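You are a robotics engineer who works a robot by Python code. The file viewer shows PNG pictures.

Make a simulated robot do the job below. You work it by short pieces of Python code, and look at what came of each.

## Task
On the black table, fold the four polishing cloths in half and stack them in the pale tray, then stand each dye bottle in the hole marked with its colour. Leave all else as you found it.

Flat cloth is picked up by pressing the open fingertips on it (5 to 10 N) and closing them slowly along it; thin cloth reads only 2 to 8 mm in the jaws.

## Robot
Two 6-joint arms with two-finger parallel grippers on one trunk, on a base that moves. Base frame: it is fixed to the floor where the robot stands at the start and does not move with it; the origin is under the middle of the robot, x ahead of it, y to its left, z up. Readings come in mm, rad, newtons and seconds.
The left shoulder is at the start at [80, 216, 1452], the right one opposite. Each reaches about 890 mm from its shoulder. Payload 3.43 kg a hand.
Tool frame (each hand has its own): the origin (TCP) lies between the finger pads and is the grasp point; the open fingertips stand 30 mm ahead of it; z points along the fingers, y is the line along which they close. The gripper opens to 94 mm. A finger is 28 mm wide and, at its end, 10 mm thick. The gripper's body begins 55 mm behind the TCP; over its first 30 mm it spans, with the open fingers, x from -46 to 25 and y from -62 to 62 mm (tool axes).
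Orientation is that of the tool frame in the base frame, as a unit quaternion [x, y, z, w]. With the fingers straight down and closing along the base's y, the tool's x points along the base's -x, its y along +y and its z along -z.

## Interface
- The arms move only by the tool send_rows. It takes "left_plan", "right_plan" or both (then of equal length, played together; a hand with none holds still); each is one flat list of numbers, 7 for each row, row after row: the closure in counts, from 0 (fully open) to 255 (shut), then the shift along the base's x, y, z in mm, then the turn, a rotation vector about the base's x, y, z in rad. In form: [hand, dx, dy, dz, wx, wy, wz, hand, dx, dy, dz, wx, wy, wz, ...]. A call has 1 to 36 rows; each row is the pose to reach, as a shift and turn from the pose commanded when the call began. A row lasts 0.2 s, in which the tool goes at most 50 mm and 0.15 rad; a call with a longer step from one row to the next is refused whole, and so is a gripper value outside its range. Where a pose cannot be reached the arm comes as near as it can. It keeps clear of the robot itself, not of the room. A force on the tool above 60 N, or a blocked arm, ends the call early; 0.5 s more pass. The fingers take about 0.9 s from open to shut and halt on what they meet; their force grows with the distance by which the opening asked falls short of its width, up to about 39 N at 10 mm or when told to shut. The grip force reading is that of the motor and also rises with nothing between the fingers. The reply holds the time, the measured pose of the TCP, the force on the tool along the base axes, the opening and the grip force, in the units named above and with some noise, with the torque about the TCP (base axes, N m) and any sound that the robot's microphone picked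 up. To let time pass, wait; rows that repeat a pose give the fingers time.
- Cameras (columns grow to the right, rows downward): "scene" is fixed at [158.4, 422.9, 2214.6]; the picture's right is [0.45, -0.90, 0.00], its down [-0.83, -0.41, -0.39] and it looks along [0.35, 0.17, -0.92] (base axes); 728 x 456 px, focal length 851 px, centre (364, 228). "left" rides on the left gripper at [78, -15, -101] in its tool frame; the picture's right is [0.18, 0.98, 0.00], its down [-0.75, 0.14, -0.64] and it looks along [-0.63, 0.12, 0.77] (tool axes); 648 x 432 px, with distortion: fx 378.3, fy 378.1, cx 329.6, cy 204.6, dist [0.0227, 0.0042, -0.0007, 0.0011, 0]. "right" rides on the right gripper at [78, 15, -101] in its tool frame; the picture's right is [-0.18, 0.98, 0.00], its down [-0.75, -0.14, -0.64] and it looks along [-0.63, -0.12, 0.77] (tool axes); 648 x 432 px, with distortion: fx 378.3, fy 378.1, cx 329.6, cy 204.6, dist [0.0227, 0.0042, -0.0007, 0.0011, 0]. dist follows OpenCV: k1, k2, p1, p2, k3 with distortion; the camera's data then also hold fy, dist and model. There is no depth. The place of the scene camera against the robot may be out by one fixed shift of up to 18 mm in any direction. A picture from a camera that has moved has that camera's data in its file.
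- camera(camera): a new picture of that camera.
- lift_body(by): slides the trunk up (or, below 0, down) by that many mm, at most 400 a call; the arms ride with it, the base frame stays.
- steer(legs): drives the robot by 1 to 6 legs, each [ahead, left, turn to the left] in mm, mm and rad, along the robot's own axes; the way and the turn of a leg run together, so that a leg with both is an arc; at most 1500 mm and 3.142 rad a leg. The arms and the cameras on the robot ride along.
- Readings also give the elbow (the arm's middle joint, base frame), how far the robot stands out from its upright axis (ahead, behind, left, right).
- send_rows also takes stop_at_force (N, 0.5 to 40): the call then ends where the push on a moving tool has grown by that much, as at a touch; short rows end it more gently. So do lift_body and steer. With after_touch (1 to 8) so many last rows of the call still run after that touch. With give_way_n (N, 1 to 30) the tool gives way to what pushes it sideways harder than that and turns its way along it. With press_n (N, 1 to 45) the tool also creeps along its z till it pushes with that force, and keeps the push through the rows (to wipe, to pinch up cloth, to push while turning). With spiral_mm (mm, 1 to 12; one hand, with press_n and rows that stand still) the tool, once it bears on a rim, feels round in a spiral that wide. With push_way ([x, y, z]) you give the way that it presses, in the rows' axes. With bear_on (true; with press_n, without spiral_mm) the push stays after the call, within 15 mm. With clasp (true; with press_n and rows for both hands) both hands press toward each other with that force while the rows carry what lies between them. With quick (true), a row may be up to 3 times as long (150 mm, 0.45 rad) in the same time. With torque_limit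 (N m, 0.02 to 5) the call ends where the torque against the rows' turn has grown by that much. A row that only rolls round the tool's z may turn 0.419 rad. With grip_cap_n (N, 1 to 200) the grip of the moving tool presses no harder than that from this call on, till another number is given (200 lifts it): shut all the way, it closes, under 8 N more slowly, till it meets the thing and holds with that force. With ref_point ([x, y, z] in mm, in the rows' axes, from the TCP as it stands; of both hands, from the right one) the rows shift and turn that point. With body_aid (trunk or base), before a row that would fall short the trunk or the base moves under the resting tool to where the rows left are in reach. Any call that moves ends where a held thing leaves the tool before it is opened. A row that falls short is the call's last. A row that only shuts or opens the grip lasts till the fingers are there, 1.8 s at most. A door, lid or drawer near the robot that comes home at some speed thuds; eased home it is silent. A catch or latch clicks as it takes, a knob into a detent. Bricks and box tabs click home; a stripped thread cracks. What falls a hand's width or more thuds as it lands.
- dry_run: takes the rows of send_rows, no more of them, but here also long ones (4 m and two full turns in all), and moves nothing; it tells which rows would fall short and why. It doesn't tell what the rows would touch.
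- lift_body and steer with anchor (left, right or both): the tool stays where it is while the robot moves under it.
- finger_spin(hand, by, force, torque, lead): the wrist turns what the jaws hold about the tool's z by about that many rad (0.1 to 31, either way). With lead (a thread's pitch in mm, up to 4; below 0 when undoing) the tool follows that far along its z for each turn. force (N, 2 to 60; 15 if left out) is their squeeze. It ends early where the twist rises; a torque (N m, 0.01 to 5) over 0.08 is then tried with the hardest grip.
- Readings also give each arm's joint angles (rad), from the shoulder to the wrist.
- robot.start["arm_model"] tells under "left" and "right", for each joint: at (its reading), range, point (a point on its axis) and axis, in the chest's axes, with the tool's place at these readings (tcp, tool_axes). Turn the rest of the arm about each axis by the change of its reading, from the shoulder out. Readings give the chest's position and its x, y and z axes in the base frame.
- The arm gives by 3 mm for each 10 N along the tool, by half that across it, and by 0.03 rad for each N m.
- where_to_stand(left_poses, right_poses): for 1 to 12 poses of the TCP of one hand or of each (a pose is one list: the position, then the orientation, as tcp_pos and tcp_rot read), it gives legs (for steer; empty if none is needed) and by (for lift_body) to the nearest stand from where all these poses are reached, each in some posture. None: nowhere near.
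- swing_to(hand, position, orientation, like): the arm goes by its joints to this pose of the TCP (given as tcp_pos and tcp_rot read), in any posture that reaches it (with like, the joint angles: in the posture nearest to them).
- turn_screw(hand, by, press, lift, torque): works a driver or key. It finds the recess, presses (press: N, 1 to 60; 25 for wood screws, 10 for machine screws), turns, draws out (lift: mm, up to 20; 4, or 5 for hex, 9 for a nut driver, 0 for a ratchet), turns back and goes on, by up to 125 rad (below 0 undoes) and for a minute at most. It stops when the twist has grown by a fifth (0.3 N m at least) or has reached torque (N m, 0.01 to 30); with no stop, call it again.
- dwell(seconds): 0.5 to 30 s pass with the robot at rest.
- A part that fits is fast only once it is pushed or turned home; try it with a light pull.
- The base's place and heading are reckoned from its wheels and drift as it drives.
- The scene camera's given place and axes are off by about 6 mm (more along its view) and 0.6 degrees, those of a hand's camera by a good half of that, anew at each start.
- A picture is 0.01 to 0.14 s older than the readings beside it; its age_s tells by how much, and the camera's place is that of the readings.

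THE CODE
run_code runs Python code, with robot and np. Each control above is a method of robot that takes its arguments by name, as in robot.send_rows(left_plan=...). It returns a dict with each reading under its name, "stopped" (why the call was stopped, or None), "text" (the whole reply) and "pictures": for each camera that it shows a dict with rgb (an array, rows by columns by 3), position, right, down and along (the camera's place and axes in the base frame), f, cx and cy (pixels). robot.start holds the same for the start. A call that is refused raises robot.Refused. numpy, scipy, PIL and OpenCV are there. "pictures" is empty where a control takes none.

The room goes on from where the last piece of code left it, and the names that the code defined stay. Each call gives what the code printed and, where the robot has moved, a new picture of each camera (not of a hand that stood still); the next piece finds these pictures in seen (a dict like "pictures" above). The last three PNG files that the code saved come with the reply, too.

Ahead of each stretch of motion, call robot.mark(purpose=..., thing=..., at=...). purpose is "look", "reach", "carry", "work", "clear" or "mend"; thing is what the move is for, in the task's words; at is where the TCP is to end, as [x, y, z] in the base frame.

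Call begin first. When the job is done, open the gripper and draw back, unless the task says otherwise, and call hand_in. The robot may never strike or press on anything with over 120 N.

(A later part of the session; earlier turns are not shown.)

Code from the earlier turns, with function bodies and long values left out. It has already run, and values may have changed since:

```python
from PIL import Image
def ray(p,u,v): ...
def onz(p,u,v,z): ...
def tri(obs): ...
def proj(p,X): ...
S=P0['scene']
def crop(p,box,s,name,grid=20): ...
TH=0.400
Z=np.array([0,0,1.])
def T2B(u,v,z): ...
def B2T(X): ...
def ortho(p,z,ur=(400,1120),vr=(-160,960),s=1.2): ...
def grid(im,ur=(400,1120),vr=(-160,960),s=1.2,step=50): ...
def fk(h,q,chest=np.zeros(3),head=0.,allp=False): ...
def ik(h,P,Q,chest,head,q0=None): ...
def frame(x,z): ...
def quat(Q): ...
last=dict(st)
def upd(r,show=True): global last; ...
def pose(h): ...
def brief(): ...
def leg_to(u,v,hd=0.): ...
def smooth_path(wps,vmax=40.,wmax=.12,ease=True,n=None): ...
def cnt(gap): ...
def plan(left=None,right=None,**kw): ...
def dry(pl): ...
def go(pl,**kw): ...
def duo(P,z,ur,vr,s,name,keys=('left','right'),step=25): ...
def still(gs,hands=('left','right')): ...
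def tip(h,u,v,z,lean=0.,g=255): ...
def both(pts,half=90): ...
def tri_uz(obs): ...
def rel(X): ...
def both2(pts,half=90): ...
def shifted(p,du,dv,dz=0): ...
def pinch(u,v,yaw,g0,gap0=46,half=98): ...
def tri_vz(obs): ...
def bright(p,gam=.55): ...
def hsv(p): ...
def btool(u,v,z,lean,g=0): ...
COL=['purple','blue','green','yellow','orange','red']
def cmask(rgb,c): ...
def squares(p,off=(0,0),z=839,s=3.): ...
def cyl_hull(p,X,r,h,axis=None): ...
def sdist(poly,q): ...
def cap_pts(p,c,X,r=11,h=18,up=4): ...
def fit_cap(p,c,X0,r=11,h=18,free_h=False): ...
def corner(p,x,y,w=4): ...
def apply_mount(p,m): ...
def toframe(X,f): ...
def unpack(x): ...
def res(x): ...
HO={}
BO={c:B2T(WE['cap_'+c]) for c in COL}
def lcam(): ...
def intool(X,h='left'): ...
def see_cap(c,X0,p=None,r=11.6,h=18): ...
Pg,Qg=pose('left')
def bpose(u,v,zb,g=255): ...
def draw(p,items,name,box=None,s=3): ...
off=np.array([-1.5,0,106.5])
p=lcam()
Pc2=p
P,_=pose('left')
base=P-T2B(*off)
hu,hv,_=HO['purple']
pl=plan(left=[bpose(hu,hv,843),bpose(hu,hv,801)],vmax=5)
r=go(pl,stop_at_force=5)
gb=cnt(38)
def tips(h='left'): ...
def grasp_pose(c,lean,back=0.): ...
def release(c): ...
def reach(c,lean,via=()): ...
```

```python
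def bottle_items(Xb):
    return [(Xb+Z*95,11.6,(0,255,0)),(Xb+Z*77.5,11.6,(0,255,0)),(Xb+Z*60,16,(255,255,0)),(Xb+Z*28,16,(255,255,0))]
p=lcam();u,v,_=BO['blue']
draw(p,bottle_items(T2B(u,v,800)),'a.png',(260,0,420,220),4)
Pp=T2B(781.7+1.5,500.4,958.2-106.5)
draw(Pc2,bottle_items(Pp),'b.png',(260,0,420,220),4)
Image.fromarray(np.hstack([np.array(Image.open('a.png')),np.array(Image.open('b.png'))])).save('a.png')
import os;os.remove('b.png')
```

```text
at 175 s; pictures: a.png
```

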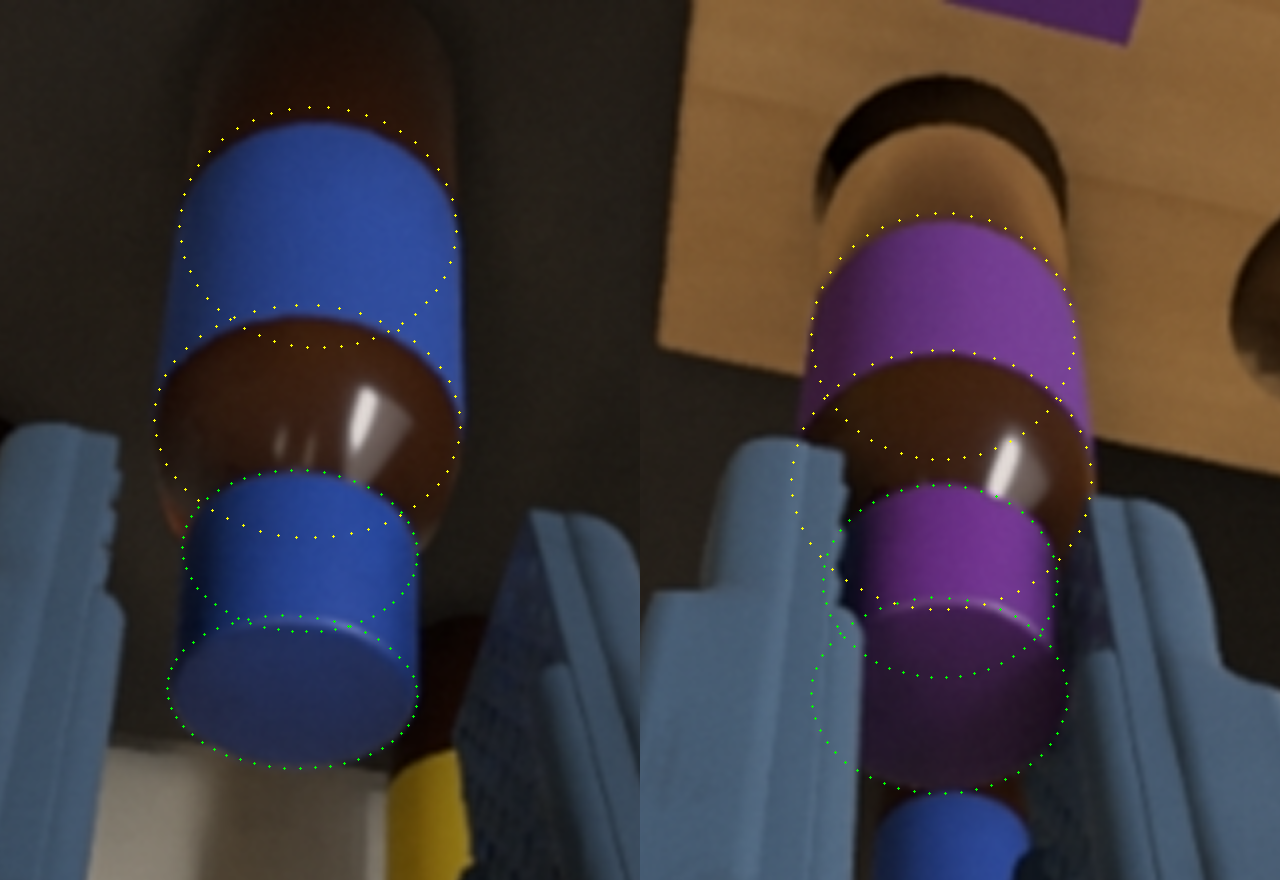

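```python
def grip_and_carry(c,via,du=0.):
    global off,Qg
    r=go(still([255],('left',)),grip_cap_n=20)
    assert 20<last['left_finger_gap']<25
    u,v,_=BO[c];u+=du;Pg,Qg=pose('left');t=B2T(Pg)
    a_=np.arcsin(B2T(Qg[:,2])[0]);vy=B2T(Qg[:,2])[1]
    off=np.array([t[0]-u,0,t[2]-800])
    # the pads centre the cap: keep the tool's own sideways tilt in the reckoning
    off[1]=-vy*25
    hu,hv,_=HO[c];robot.mark(purpose='carry',thing=c+' dye bottle',at=bpose(hu,hv,811.5)[0].tolist())
    pl=plan(left=[bpose(u-3,v,835)]+[bpose(*w) for w in via]+[bpose(hu+6,hv,860),bpose(hu,hv,848)],vmax=30)
    r=dry(pl);assert 'every row' in r['text'];r=go(pl);assert not r['stopped']
    p=lcam();base=pose('left')[0]-T2B(*off)
    draw(p,bottle_items(base)+[(T2B(*HO[k]),17.7,(0,255,255)) for k in COL],'a.png',(200,0,560,220),3)
    print('foot',B2T(base),'hole',HO[c])
def insert(c):
    hu,hv,_=HO[c]
    pl=plan(left=[bpose(hu,hv,841),bpose(hu,hv,808)],vmax=5);r=go(pl,stop_at_force=5)
    z=pose('left')[0][2]-off[2];print('foot z',z);return z
grip_and_carry('blue',[(865,545,866)],du=.4)
z=insert('blue')
```

```text
t 176.6 stopped None base [200.8 452.5] -0.004 chest z 1360.4 out [740.0, 390.0, 340.0, 380.0]
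  left uvz [912.5 530.1 908.9] z_t [0.31, 0.005, -0.951] F [-1.  -0.3  1.3] gap 22.2 gf 18.7 q [-0.234, 0.716, 0.0, 0.949, -0.079, -1.36, 0.234]
  right uvz [ 785.6  168.7 1024.1] z_t [0.499, -0.0, -0.867] F [ 0.5  1.  -2.1] gap 23.7 gf 0.2 q [0.159, 0.3, 0.0, 1.972, 0.079, -1.754, -1.696]
  | ["left joints allow a turn about the tool's z of: [3.142, -2.618]"]
rows 9 every row is in reach
t 178.4 stopped stopped in row 4 (left hand): the held thing left the tool; the commanded pose is now the measured one base [200.9 452.5] -0.004 chest z 1360.4 out [700.0, 390.0, 340.0, 380.0]
  left uvz [877.6 539.3 969.9] z_t [0.305, 0.004, -0.952] F [-0.5 -0.4  0.6] gap 0.0 gf 17.3 q [-0.23, 0.618, 0.0, 1.318, -0.073, -1.632, 0.209]
  right uvz [ 785.6  168.8 1024.1] z_t [0.499, -0.0, -0.867] F [-0.3  0.5 -2.1] gap 23.7 gf 0.1 q [0.159, 0.3, 0.0, 1.972, 0.079, -1.754, -1.696]
  | ["left joints allow a turn about the tool's z of: [3.142, -2.793]", 'stopped in row 4 (left hand): the held thing left the tool; the commanded pose is now the measured one']
Traceback (most recent call last):
  File "code65", line 21, in <module>
    grip_and_carry('blue',[(865,545,866)],du=.4)
    ~~~~~~~~~~~~~~^^^^^^^^^^^^^^^^^^^^^^^^^^^^^^
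  File "code65", line 13, in grip_and_carry
    r=dry(pl);assert 'every row' in r['text'];r=go(pl);assert not r['stopped']
                                                              ^^^^^^^^^^^^^^^^
AssertionError
at 178 s; pictures: scene, left
```

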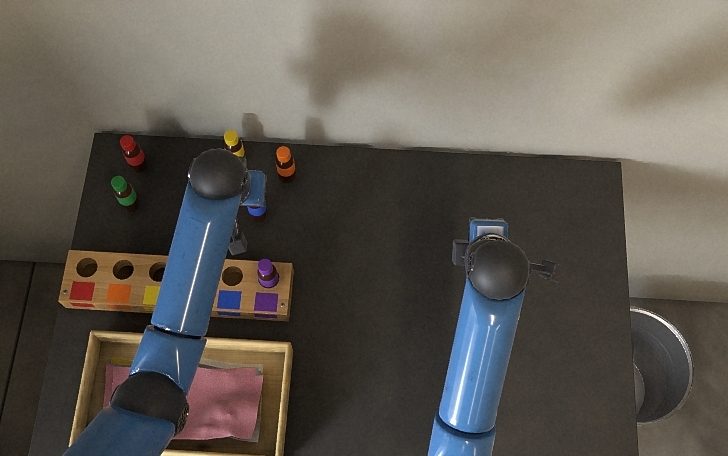

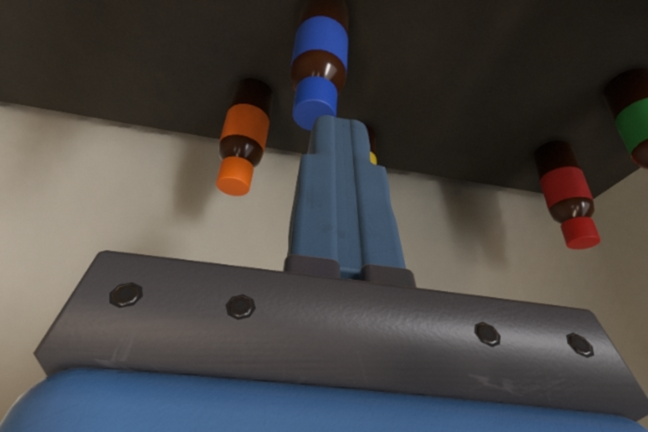

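```python
p=lcam()
for c in ('blue','orange','red'): see_cap(c,T2B(*BO[c]),p)
draw(p,sum([bottle_items(T2B(*BO[c][:2],800)) for c in ('blue','orange','red')],[]),'a.png',(200,0,620,260),3)
Sn=robot.camera(camera='scene')['pictures']['scene']
crop(np.hstack([S['rgb'][170:240,230:290],Sn['rgb'][170:240,230:290]]),(0,0,120,70),8,'b.png',0)
```

```text
blue free [917.7 532.  884.6] at known z [916.1 531.9 886.3] tool [-11.2  -7.6  91.3] h 14.9 rms 3.54
orange free [1002.2  485.6  881.3] at known z [995.  486.8 886.3] tool [-86.7 -52.3 115.2] h 18.1 rms 0.21
red free [1013.6  767.   881.3] at known z [1006.1  759.3  886.3] tool [-95.2 220.3 119.6] h 18.1 rms 0.35
at 178 s; pictures: a.png, b.png
```

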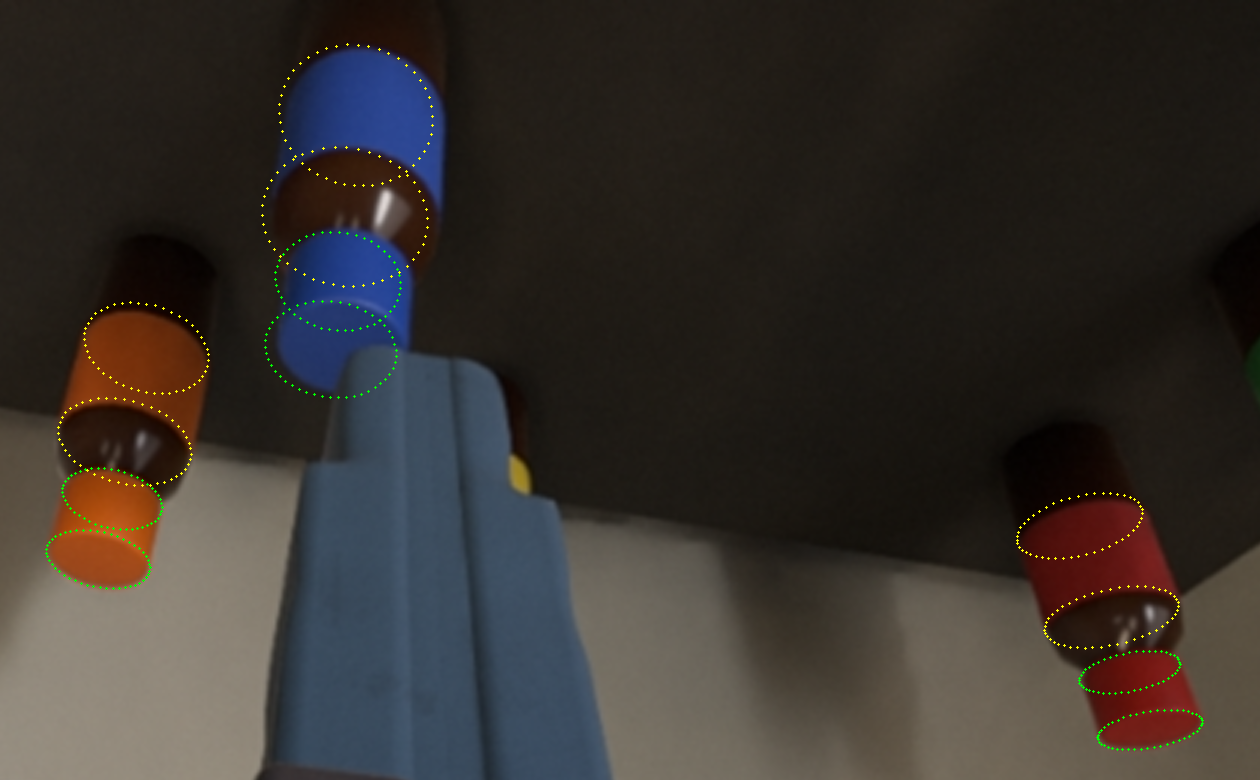

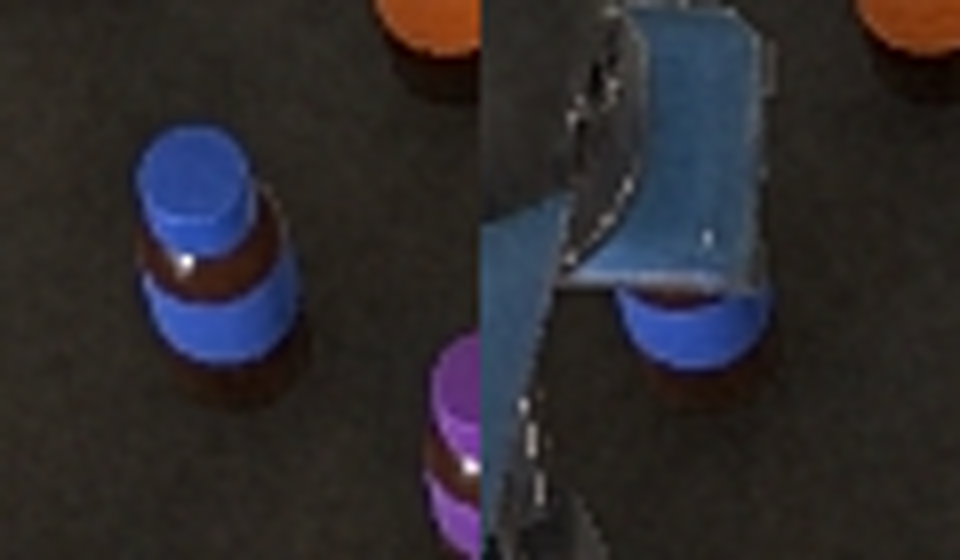

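```python
BO['blue']=np.array([917.5,532.2,886.3])
gb=cnt(48)
def grasp_pose(c,lean,back=0.):
    u,v,_=BO[c];a=np.radians(lean)
    tz=834+14*np.sin(a);tu=u+(853-tz)*np.tan(a)   # tool axis crosses the bottle's axis at its upper body
    return btool(tu-back*np.sin(a),v,tz+back*np.cos(a),lean,gb)
robot.mark(purpose='mend',thing='blue dye bottle',at=grasp_pose('blue',18)[0].tolist())
w=grasp_pose('blue',18,90)
pl=plan(left=[w,grasp_pose('blue',18,70),grasp_pose('blue',18)],vmax=12);r=dry(pl);assert 'every row' in r['text']
pl['left_plan'][0::7]=[gb]*(len(pl['left_plan'])//7)
r=go(pl)
p=lcam();draw(p,bottle_items(T2B(*BO['blue'][:2],800)),'a.png',(220,0,460,300),3)
```

```text
rows 12 every row is in reach
t 181.3 stopped None base [200.8 452.5] -0.004 chest z 1360.4 out [740.0, 390.0, 340.0, 380.0]
  left uvz [913.9 532.1 867. ] z_t [0.306, -0.003, -0.952] F [-0.8 -0.7  0.3] gap 47.4 gf 0.1 q [-0.227, 0.738, 0.0, 0.775, -0.07, -1.211, 0.246]
  right uvz [ 785.8  168.7 1023.9] z_t [0.499, -0.0, -0.867] F [-0.4  0.2 -2.1] gap 23.7 gf 0.2 q [0.159, 0.3, 0.0, 1.972, 0.079, -1.754, -1.696]
  | ["left joints allow a turn about the tool's z of: [3.142, -2.618]"]
at 181 s; pictures: scene, left, a.png
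```

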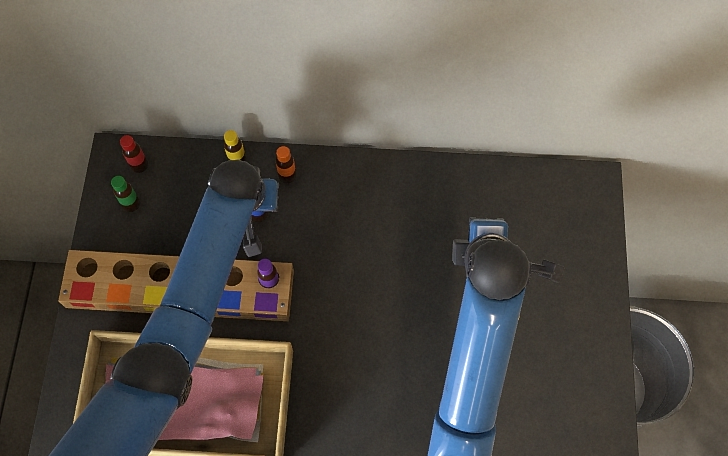

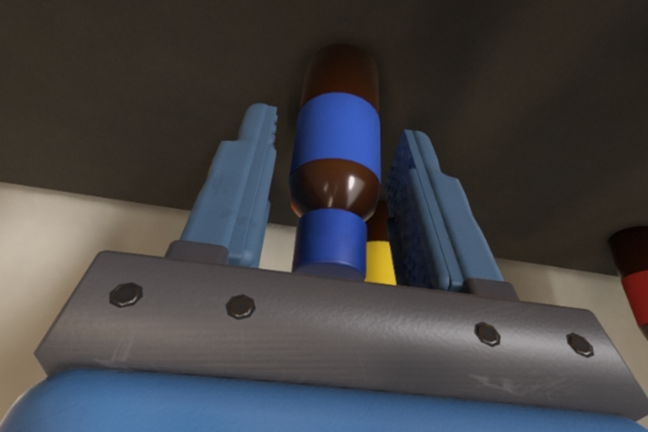

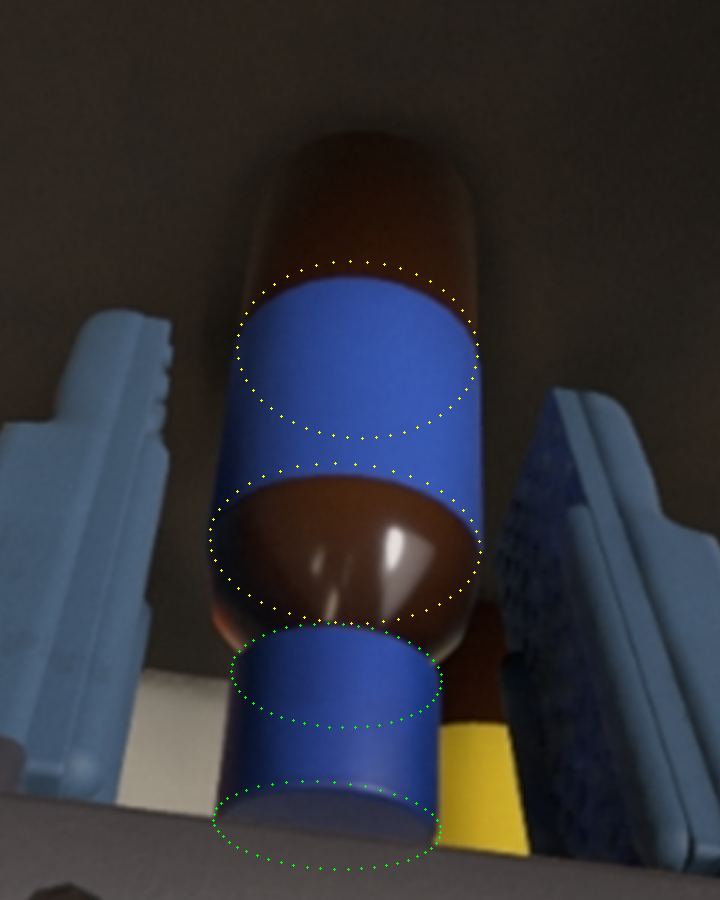

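```python
def bottle_items(Xb):
    return [(Xb+Z*95,11.6,(0,255,0)),(Xb+Z*77.5,11.6,(0,255,0)),(Xb+Z*61.7,16,(255,255,0)),(Xb+Z*30.3,16,(255,255,0))]
def grip_and_carry(c,via,du=0.):
    global off,Qg
    r=go(still([255],('left',)),grip_cap_n=26)
    assert 27<last['left_finger_gap']<34
    u,v,_=BO[c];u+=du;Pg,Qg=pose('left');t=B2T(Pg)
    off=np.array([t[0]-u,-B2T(Qg[:,2])[1]*15,t[2]-800])
    hu,hv,_=HO[c];robot.mark(purpose='carry',thing=c+' dye bottle',at=bpose(hu,hv,811.5)[0].tolist())
    pl=plan(left=[bpose(u-3,v,830)]+[bpose(*w) for w in via]+[bpose(hu+8,hv,860),bpose(hu,hv,848)],vmax=24)
    r=dry(pl);assert 'every row' in r['text'];r=go(pl);assert not r['stopped']
    p=lcam();base=pose('left')[0]-T2B(*off)
    draw(p,bottle_items(base)+[(T2B(*HO[k]),17.7,(0,255,255)) for k in COL],'a.png',(160,0,560,300),3)
    print('foot',B2T(base),'hole',HO[c])
grip_and_carry('blue',[(865,546,864)])
```

```text
t 182.6 stopped None base [200.9 452.5] -0.004 chest z 1360.4 out [740.0, 390.0, 340.0, 380.0]
  left uvz [913.5 531.8 866.6] z_t [0.312, -0.002, -0.95] F [-1.4 -1.7  0.2] gap 31.2 gf 23.0 q [-0.229, 0.731, 0.0, 0.787, -0.073, -1.21, 0.248]
  right uvz [ 785.9  168.7 1023.9] z_t [0.499, -0.0, -0.867] F [-0.4  0.1 -2.2] gap 23.7 gf 0.1 q [0.159, 0.3, 0.0, 1.972, 0.079, -1.754, -1.696]
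  | ["left joints allow a turn about the tool's z of: [3.142, -2.618]"]
rows 10 every row is in reach
t 185.0 stopped None base [200.9 452.5] -0.004 chest z 1360.4 out [620.0, 390.0, 340.0, 380.0]
  left uvz [781.  562.2 914.5] z_t [0.312, -0.002, -0.95] F [-0.3 -0.2  0.5] gap 31.2 gf 22.5 q [-0.229, 0.295, 0.0, 1.663, -0.068, -1.646, 0.216]
  right uvz [ 785.9  168.7 1023.9] z_t [0.499, -0.0, -0.867] F [-0.2  0.1 -2.2] gap 23.7 gf 0.0 q [0.159, 0.3, 0.0, 1.972, 0.079, -1.754, -1.696]
  | ["left joints allow a turn about the tool's z of: [3.142, -2.793]"]
foot [784.9 562.1 847.9] hole [785.3 562.  839.5]
at 185 s; pictures: scene, left, a.png
```

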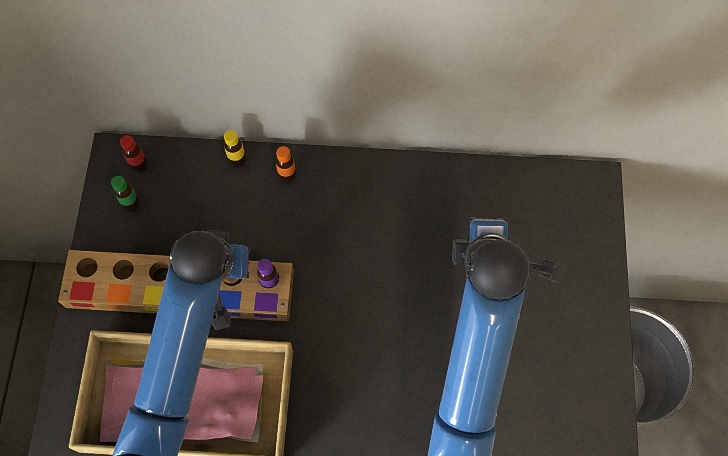

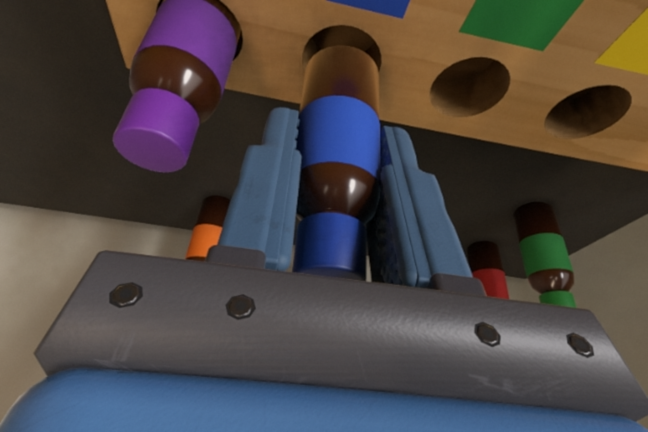

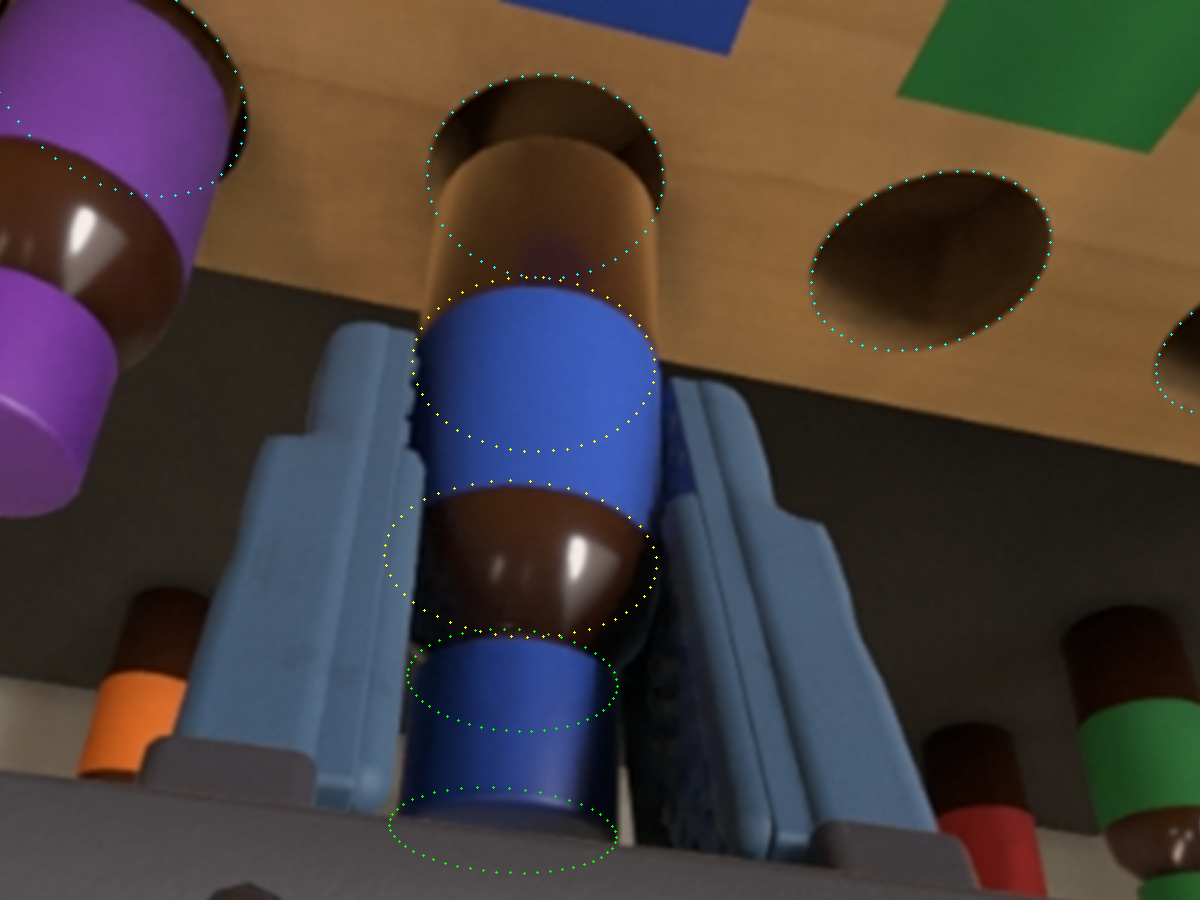

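```python
off[0]-=.5
gr=cnt(42)
def release(c):
    robot.mark(purpose='clear',thing=c+' dye bottle',at=(pose('left')[0]+72*Z).tolist())
    return go(still([gr],('left',)))
def reach(c,lean,via=(),back=75,**kw):
    P,Q=pose('left');robot.mark(purpose='reach',thing=c+' dye bottle',at=grasp_pose(c,lean)[0].tolist())
    pl=plan(left=[(P+T2B(-3,0,50),Q,gr),(P+T2B(2,0,80),Q,gr)]+list(via)+[grasp_pose(c,lean,back),grasp_pose(c,lean,35),grasp_pose(c,lean)],vmax=32,wmax=.1)
    r=dry(pl);assert 'every row' in r['text'];r=go(pl,**kw);assert not r['stopped']
    p=lcam();draw(p,bottle_items(T2B(*BO[c][:2],800)),'a.png',(220,0,460,300),3)
z=insert('blue');assert z<815
release('blue')
reach('green',18,via=[btool(850,690,935,18,gb)])
```

```text
t 187.6 stopped stopped in row 10 (left hand): the force on the tool changed by as much as was asked; the commanded pose now lies on the row's line, as far along as the tool got base [200.9 452.5] -0.004 chest z 1360.3 out [620.0, 390.0, 340.0, 380.0]
  left uvz [780.7 562.7 878.1] z_t [0.31, -0.002, -0.951] F [ 0.1 -1.3  0.9] gap 31.2 gf 22.5 q [-0.229, 0.272, 0.0, 1.578, -0.068, -1.541, 0.223]
  right uvz [ 785.9  168.7 1023.8] z_t [0.499, -0.0, -0.867] F [-0.2  1.  -2.4] gap 23.7 gf 0.0 q [0.159, 0.3, 0.0, 1.972, 0.079, -1.754, -1.696]
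  | ["left joints allow a turn about the tool's z of: [3.142, -2.793]", "stopped in row 10 (left hand): the force on the tool changed by as much as was asked; the commanded pose now lies on the row's line, as far along as the tool got"]
foot z 811.5
t 188.2 stopped None base [200.8 452.5] -0.004 chest z 1360.4 out [620.0, 390.0, 340.0, 380.0]
  left uvz [780.9 562.6 877.9] z_t [0.312, -0.002, -0.95] F [-0.2 -0.9  1.3] gap 42.3 gf 0.1 q [-0.229, 0.272, 0.0, 1.576, -0.068, -1.539, 0.223]
  right uvz [ 785.8  168.7 1024. ] z_t [0.499, -0.0, -0.867] F [-0.8  1.  -2.2] gap 23.7 gf 0.1 q [0.159, 0.3, 0.0, 1.972, 0.079, -1.754, -1.696]
  | ["left joints allow a turn about the tool's z of: [3.142, -2.793]"]
rows 15 every row is in reach
t 191.8 stopped None base [200.7 452.4] -0.004 chest z 1360.4 out [750.0, 390.0, 360.0, 380.0]
  left uvz [923.4 763.3 867.3] z_t [0.307, 0.003, -0.952] F [-0.2 -0.7  1.2] gap 47.4 gf 0.0 q [0.168, 0.75, 0.0, 0.752, 0.054, -1.196, -0.178]
  right uvz [ 785.7  168.6 1024. ] z_t [0.499, -0.0, -0.867] F [-1.2  1.  -2.7] gap 23.7 gf 0.0 q [0.159, 0.3, 0.0, 1.972, 0.079, -1.754, -1.696]
  | ["left joints allow a turn about the tool's z of: [2.793, -3.142]"]
at 192 s; pictures: scene, left, a.png
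```

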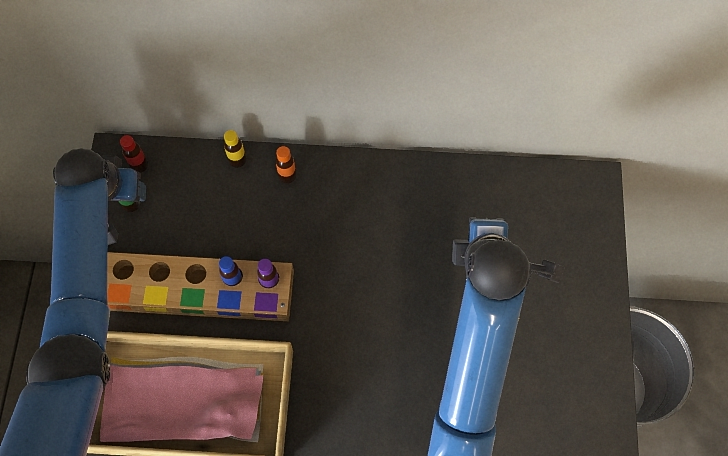

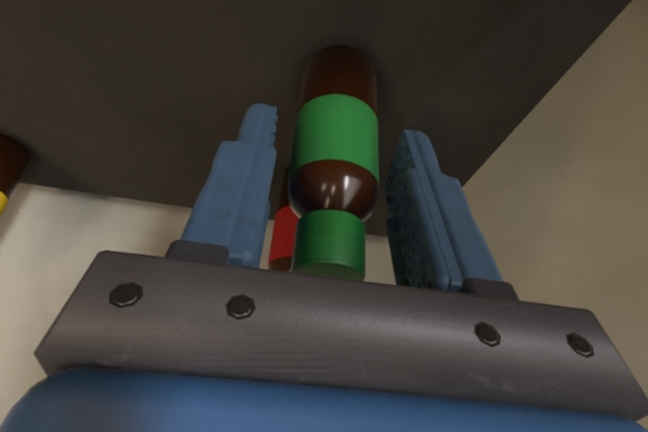

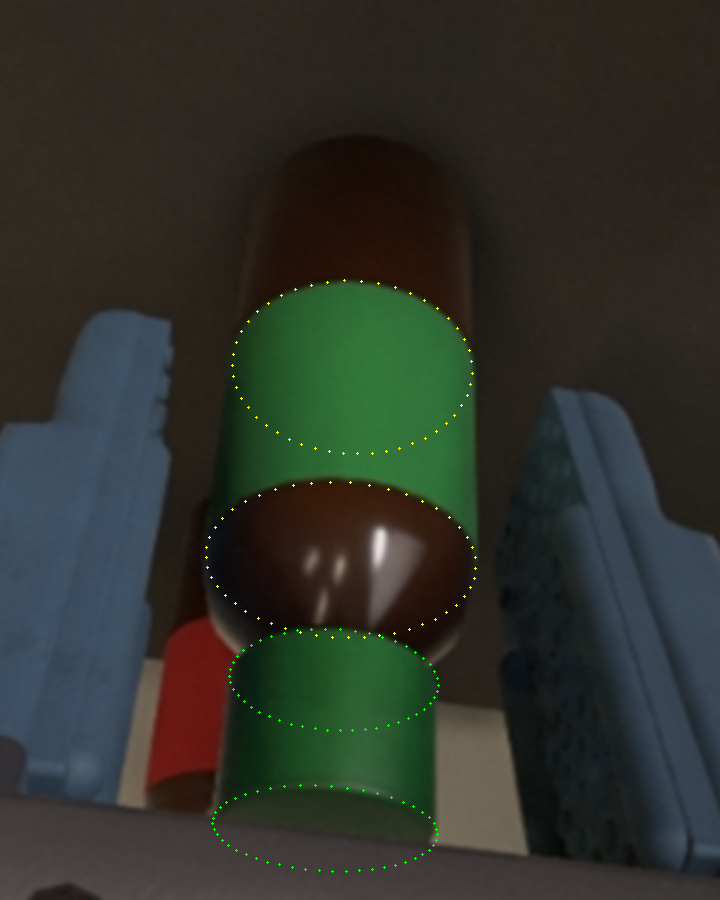

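```python
grip_and_carry('green',[(880,700,862),(835,645,866)],du=.4)
z=insert('green')
```

```text
t 193.0 stopped None base [200.9 452.5] -0.004 chest z 1360.4 out [750.0, 390.0, 360.0, 380.0]
  left uvz [923.9 763.2 867.2] z_t [0.307, 0.003, -0.952] F [-1.  -1.5  1.9] gap 31.2 gf 22.5 q [0.168, 0.752, 0.0, 0.749, 0.052, -1.194, -0.178]
  right uvz [ 785.8  168.7 1024. ] z_t [0.499, -0.0, -0.867] F [-1.1  1.  -2.7] gap 23.7 gf 0.0 q [0.159, 0.3, 0.0, 1.972, 0.079, -1.754, -1.696]
  | ["left joints allow a turn about the tool's z of: [2.793, -3.142]"]
rows 13 every row is in reach
t 196.0 stopped None base [200.9 452.5] -0.004 chest z 1360.4 out [620.0, 390.0, 340.0, 380.0]
  left uvz [782.3 624.2 915. ] z_t [0.307, 0.002, -0.952] F [-0.4 -1.4  0.1] gap 31.2 gf 22.8 q [-0.093, 0.274, 0.0, 1.695, -0.031, -1.656, 0.087]
  right uvz [ 786.1  168.7 1023.8] z_t [0.499, -0.0, -0.867] F [-0.1  0.9 -1.9] gap 23.7 gf 0.1 q [0.159, 0.3, 0.0, 1.972, 0.079, -1.754, -1.696]
  | ["left joints allow a turn about the tool's z of: [2.967, -2.793]"]
foot [787.2 624.3 847.8] hole [786.9 624.2 839.5]
t 198.6 stopped stopped in row 10 (left hand): the force on the tool changed by as much as was asked; the commanded pose now lies on the row's line, as far along as the tool got base [200.9 452.5] -0.004 chest z 1360.3 out [620.0, 390.0, 340.0, 380.0]
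  left uvz [782.6 624.2 879.2] z_t [0.307, 0.002, -0.952] F [ 0.4 -0.9  0.3] gap 31.2 gf 22.8 q [-0.093, 0.253, 0.0, 1.609, -0.031, -1.552, 0.091]
  right uvz [ 786.   168.8 1023.7] z_t [0.499, -0.0, -0.867] F [ 0.4  0.3 -1.9] gap 23.7 gf 0.3 q [0.159, 0.3, 0.0, 1.972, 0.079, -1.754, -1.696]
  | ["left joints allow a turn about the tool's z of: [2.967, -2.793]", "stopped in row 10 (left hand): the force on the tool changed by as much as was asked; the commanded pose now lies on the row's line, as far along as the tool got"]
foot z 812.0
at 199 s; pictures: scene, left, a.png
```

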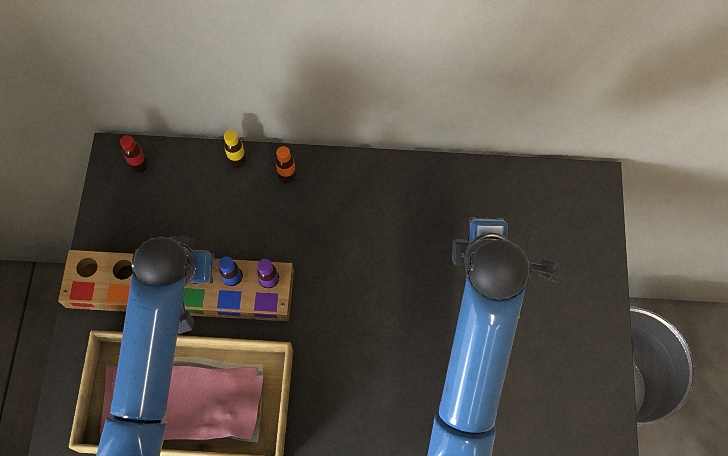

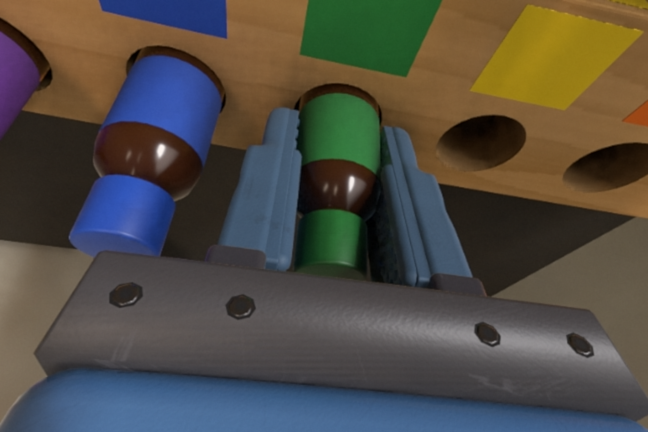

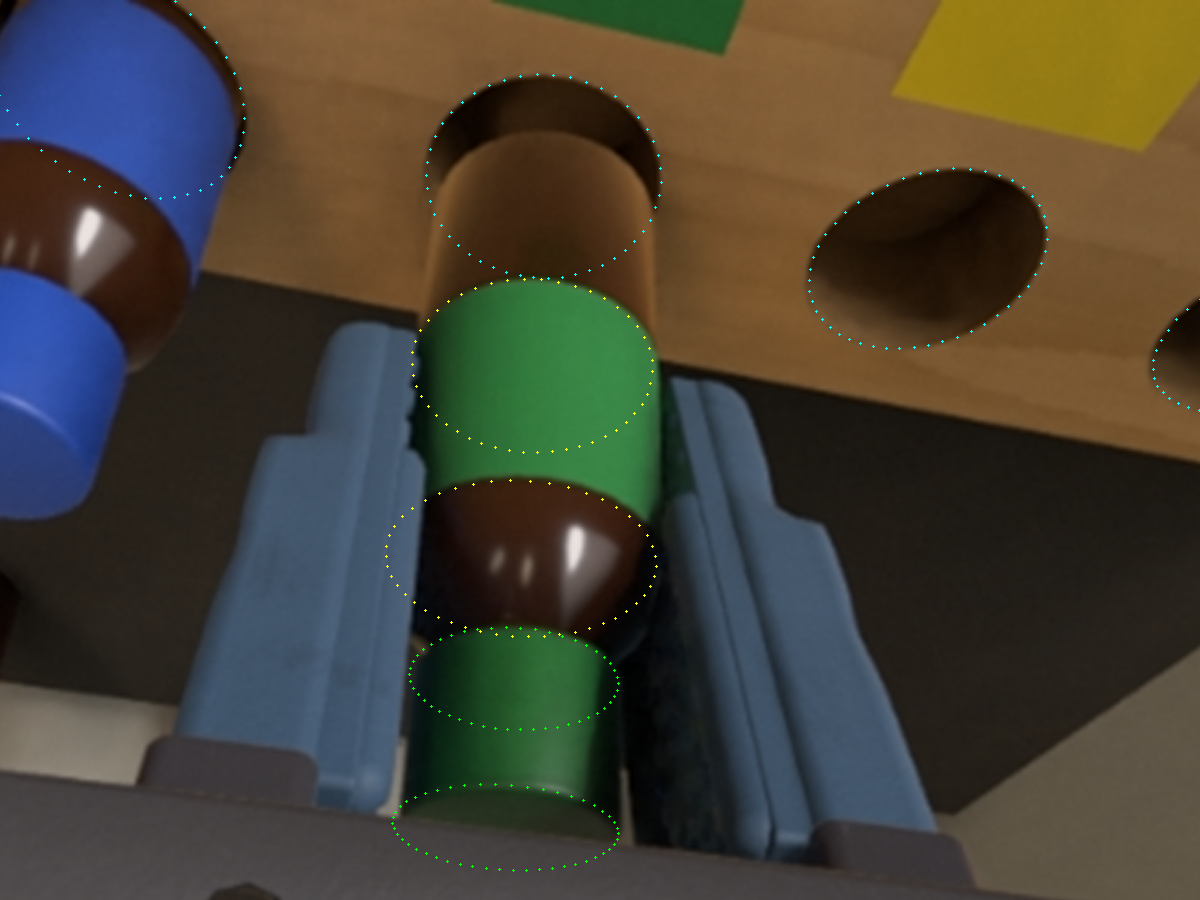

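```python
BO['orange'][:2]=(995.2,486.8);BO['red'][:2]=(1006.5,759.5)
ch=T2B(200.9,452.5,1275)
for c in ('yellow','orange','red'):
    o=[];P,Q,_=grasp_pose(c,33);dP=P-T2B(*BO[c][:2],800)
    for X in [T2B(*BO[c][:2],800),T2B(*BO[c][:2],835),T2B(HO[c][0]+20,HO[c][1],866),T2B(*HO[c][:2],811),T2B(*HO[c][:2],895)]:
        q,e=ik('left',X+dP,Q,ch,TH-.004,[0,.6,0,1.2,0,-1.4,0]);el=B2T(fk('left',q,ch,TH,True)[2][3]);o.append((round(e),round(float(q[3]),2),round(float(q[5]),2),el.round().tolist()))
    print(c,o)
release('green')
P,Q=pose('left');robot.mark(purpose='reach',thing='yellow dye bottle',at=grasp_pose('yellow',33)[0].tolist())
w=grasp_pose('yellow',33,85)
pl=plan(left=[(P+T2B(-3,0,50),Q,gr),(P+T2B(4,0,85),Q,gr),(w[0]+85*Z,w[1],gb)],vmax=34,wmax=.1)
r=dry(pl);assert 'every row' in r['text'];r=go(pl)
r=upd(robot.lift_body(by=-85))
p=lcam();see_cap('yellow',T2B(*BO['yellow']),p);draw(p,sum([bottle_items(T2B(*BO[c][:2],800)) for c in ('yellow','orange')],[]),'a.png',(100,0,460,300),3)
```

```text
yellow [(0, 0.61, -0.97, [589.0, 626.0, 1086.0]), (0, 0.76, -1.09, [586.0, 626.0, 1081.0]), (0, 1.96, -1.66, [415.0, 675.0, 937.0]), (0, 1.94, -1.52, [374.0, 673.0, 923.0]), (0, 2.07, -1.77, [415.0, 675.0, 937.0])]
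orange [(0, 0.71, -1.04, [570.0, 581.0, 1072.0]), (0, 0.83, -1.15, [568.0, 581.0, 1069.0]), (0, 1.93, -1.66, [420.0, 696.0, 940.0]), (0, 1.9, -1.52, [380.0, 689.0, 925.0]), (0, 2.04, -1.77, [420.0, 698.0, 940.0])]
red [(0, 0.8, -1.06, [569.0, 713.0, 1058.0]), (0, 0.91, -1.17, [569.0, 713.0, 1057.0]), (0, 1.86, -1.65, [428.0, 720.0, 946.0]), (0, 1.84, -1.52, [391.0, 709.0, 931.0]), (0, 1.97, -1.76, [427.0, 722.0, 946.0])]
t 199.3 stopped None base [200.8 452.5] -0.004 chest z 1360.4 out [620.0, 390.0, 340.0, 380.0]
  left uvz [781.4 624.1 878.9] z_t [0.307, 0.002, -0.952] F [ 0.9 -0.8  0.7] gap 42.3 gf 0.0 q [-0.094, 0.25, 0.0, 1.611, -0.031, -1.552, 0.091]
  right uvz [ 785.7  168.6 1024. ] z_t [0.499, -0.0, -0.867] F [ 0.3  0.2 -1.8] gap 23.7 gf 0.1 q [0.159, 0.3, 0.0, 1.972, 0.079, -1.754, -1.696]
  | ["left joints allow a turn about the tool's z of: [2.967, -2.793]"]
rows 11 every row is in reach
t 201.9 stopped None base [200.9 452.5] -0.004 chest z 1360.4 out [800.0, 390.0, 340.0, 380.0]
  left uvz [ 968.9  580.6 1023.4] z_t [0.542, 0.001, -0.84] F [-2.2 -0.6  0.2] gap 46.2 gf 0.0 q [-0.145, 0.747, 0.0, 1.182, -0.082, -1.361, 0.143]
  right uvz [ 785.9  168.7 1023.8] z_t [0.499, -0.0, -0.867] F [-0.1  0.8 -2. ] gap 23.7 gf 0.0 q [0.159, 0.3, 0.0, 1.972, 0.079, -1.754, -1.696]
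  | ["left joints allow a turn about the tool's z of: [3.142, -2.793]"]
t 203.5 stopped None base [200.9 452.5] -0.004 chest z 1276.0 out [800.0, 390.0, 340.0, 380.0]
  left uvz [968.8 580.8 939.3] z_t [0.543, -0.002, -0.84] F [-1.2 -0.9 -0.7] gap 46.2 gf 0.1 q [-0.145, 0.745, 0.0, 1.182, -0.08, -1.36, 0.143]
  right uvz [785.9 168.4 939.7] z_t [0.5, -0.002, -0.866] F [-0.1  1.  -0.8] gap 23.7 gf 0.0 q [0.159, 0.3, 0.0, 1.972, 0.079, -1.754, -1.696]
yellow free [1031.3  581.7  882.4] at known z [1024.   581.   886.3] tool [-17.6   0.3  74.5] h 18.6 rms 0.27
at 203 s; pictures: scene, right, left, a.png
```

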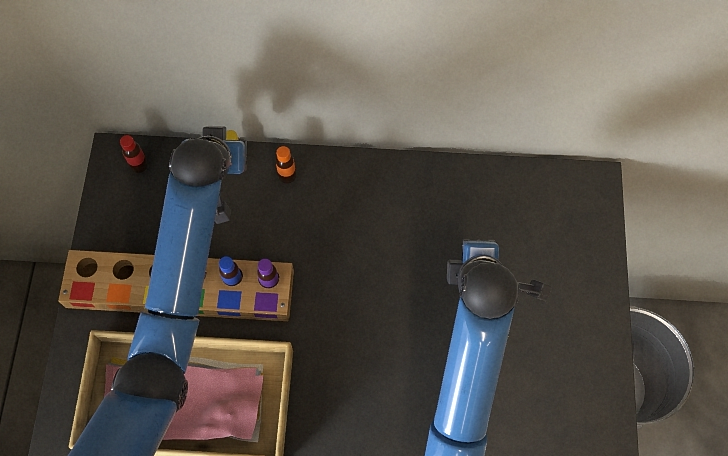

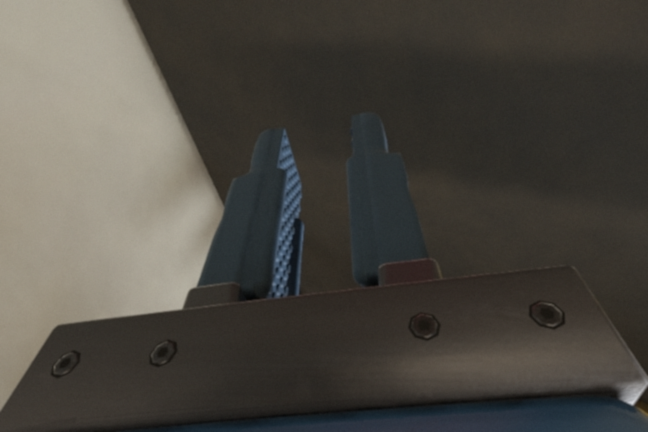

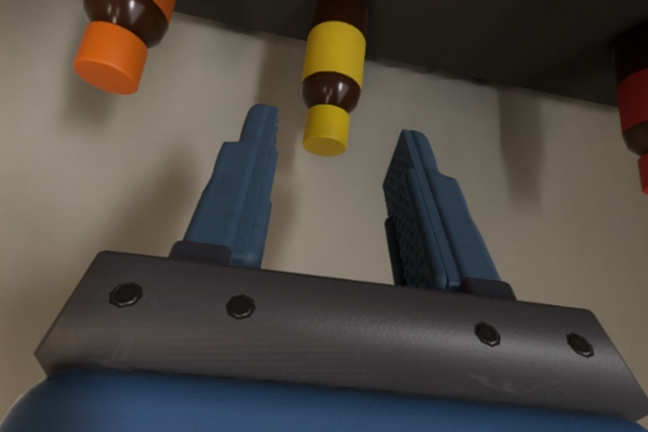

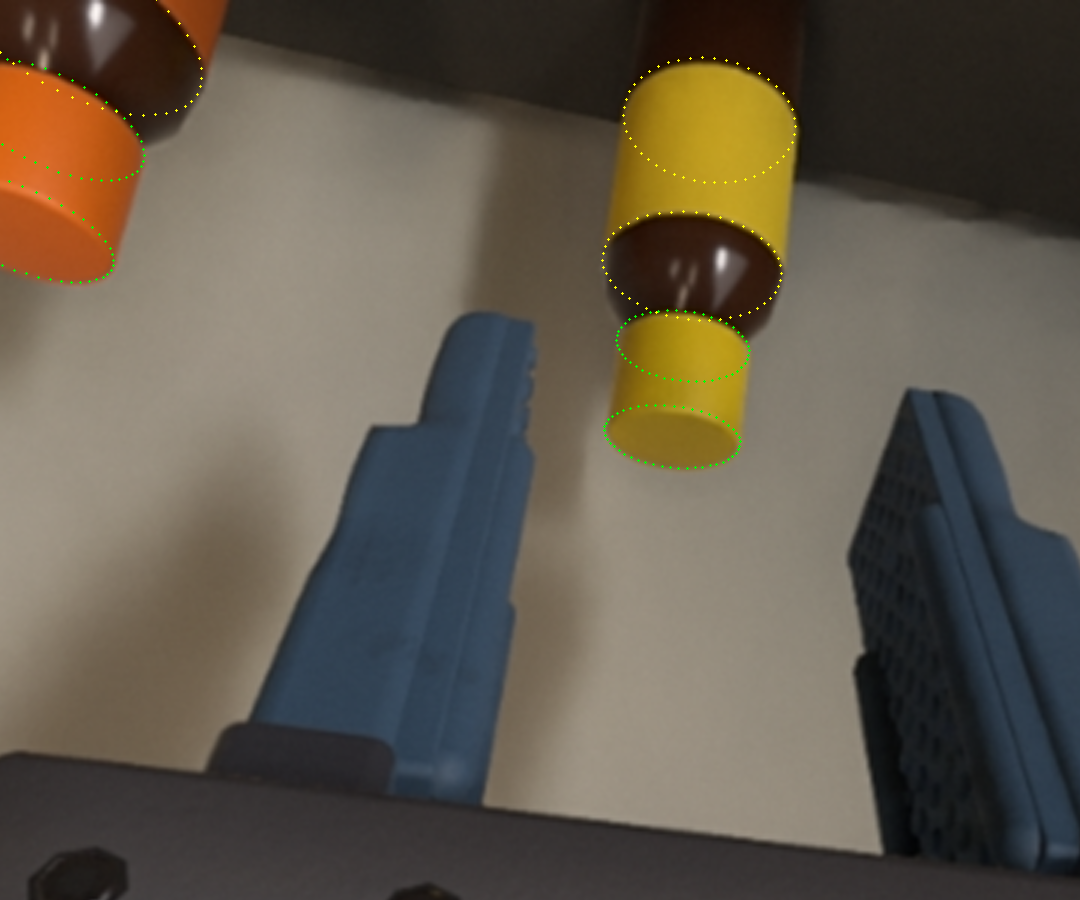

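```python
BO['yellow'][:2]=(1023.9,580.9)
pl=plan(left=[grasp_pose('yellow',33)],vmax=20);r=dry(pl);assert 'every row' in r['text'];r=go(pl);assert not r['stopped']
p=lcam();draw(p,bottle_items(T2B(*BO['yellow'][:2],800)),'b.png',(220,0,460,300),3)
grip_and_carry('yellow',[(975,610,860),(860,672,868)])
```

```text
rows 7 every row is in reach
t 205.2 stopped None base [200.9 452.5] -0.004 chest z 1276.0 out [840.0, 390.0, 340.0, 380.0]
  left uvz [1014.7  581.1  865.7] z_t [0.544, 0.001, -0.839] F [-1.1  0.2  0.9] gap 46.2 gf 0.1 q [-0.133, 0.934, 0.0, 0.588, -0.089, -0.953, 0.169]
  right uvz [786.  168.5 939.1] z_t [0.499, -0.0, -0.867] F [ 0.4  0.9 -0.9] gap 23.7 gf 0.2 q [0.159, 0.3, 0.0, 1.97, 0.079, -1.754, -1.696]
  | ["left joints allow a turn about the tool's z of: [3.142, -2.793]"]
t 206.4 stopped None base [200.9 452.5] -0.004 chest z 1275.9 out [840.0, 390.0, 340.0, 380.0]
  left uvz [1014.9  581.1  865.7] z_t [0.542, -0.003, -0.841] F [-1.7 -1.2  0.3] gap 31.5 gf 22.6 q [-0.133, 0.937, 0.0, 0.585, -0.082, -0.955, 0.155]
  right uvz [786.1 168.6 939. ] z_t [0.499, -0.0, -0.867] F [ 0.4  0.9 -0.9] gap 23.7 gf 0.1 q [0.159, 0.3, 0.0, 1.97, 0.079, -1.754, -1.696]
  | ["left joints allow a turn about the tool's z of: [3.142, -2.793]"]
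rows 15 every row is in reach
t 209.8 stopped None base [200.9 452.5] -0.004 chest z 1276.0 out [620.0, 390.0, 340.0, 380.0]
  left uvz [779.2 686.2 913.4] z_t [0.542, -0.003, -0.841] F [-0.7 -1.3  0.5] gap 31.5 gf 22.3 q [0.058, 0.206, 0.0, 1.995, 0.035, -1.628, -0.049]
  right uvz [786.  168.5 939.1] z_t [0.499, -0.0, -0.867] F [ 0.4  0.8 -0.9] gap 23.7 gf 0.0 q [0.159, 0.3, 0.0, 1.97, 0.079, -1.754, -1.696]
  | ["left joints allow a turn about the tool's z of: [2.967, -2.967]"]
foot [788.3 686.2 847.7] hole [788.5 686.4 839.5]
at 210 s; pictures: scene, left, b.png, a.png
```

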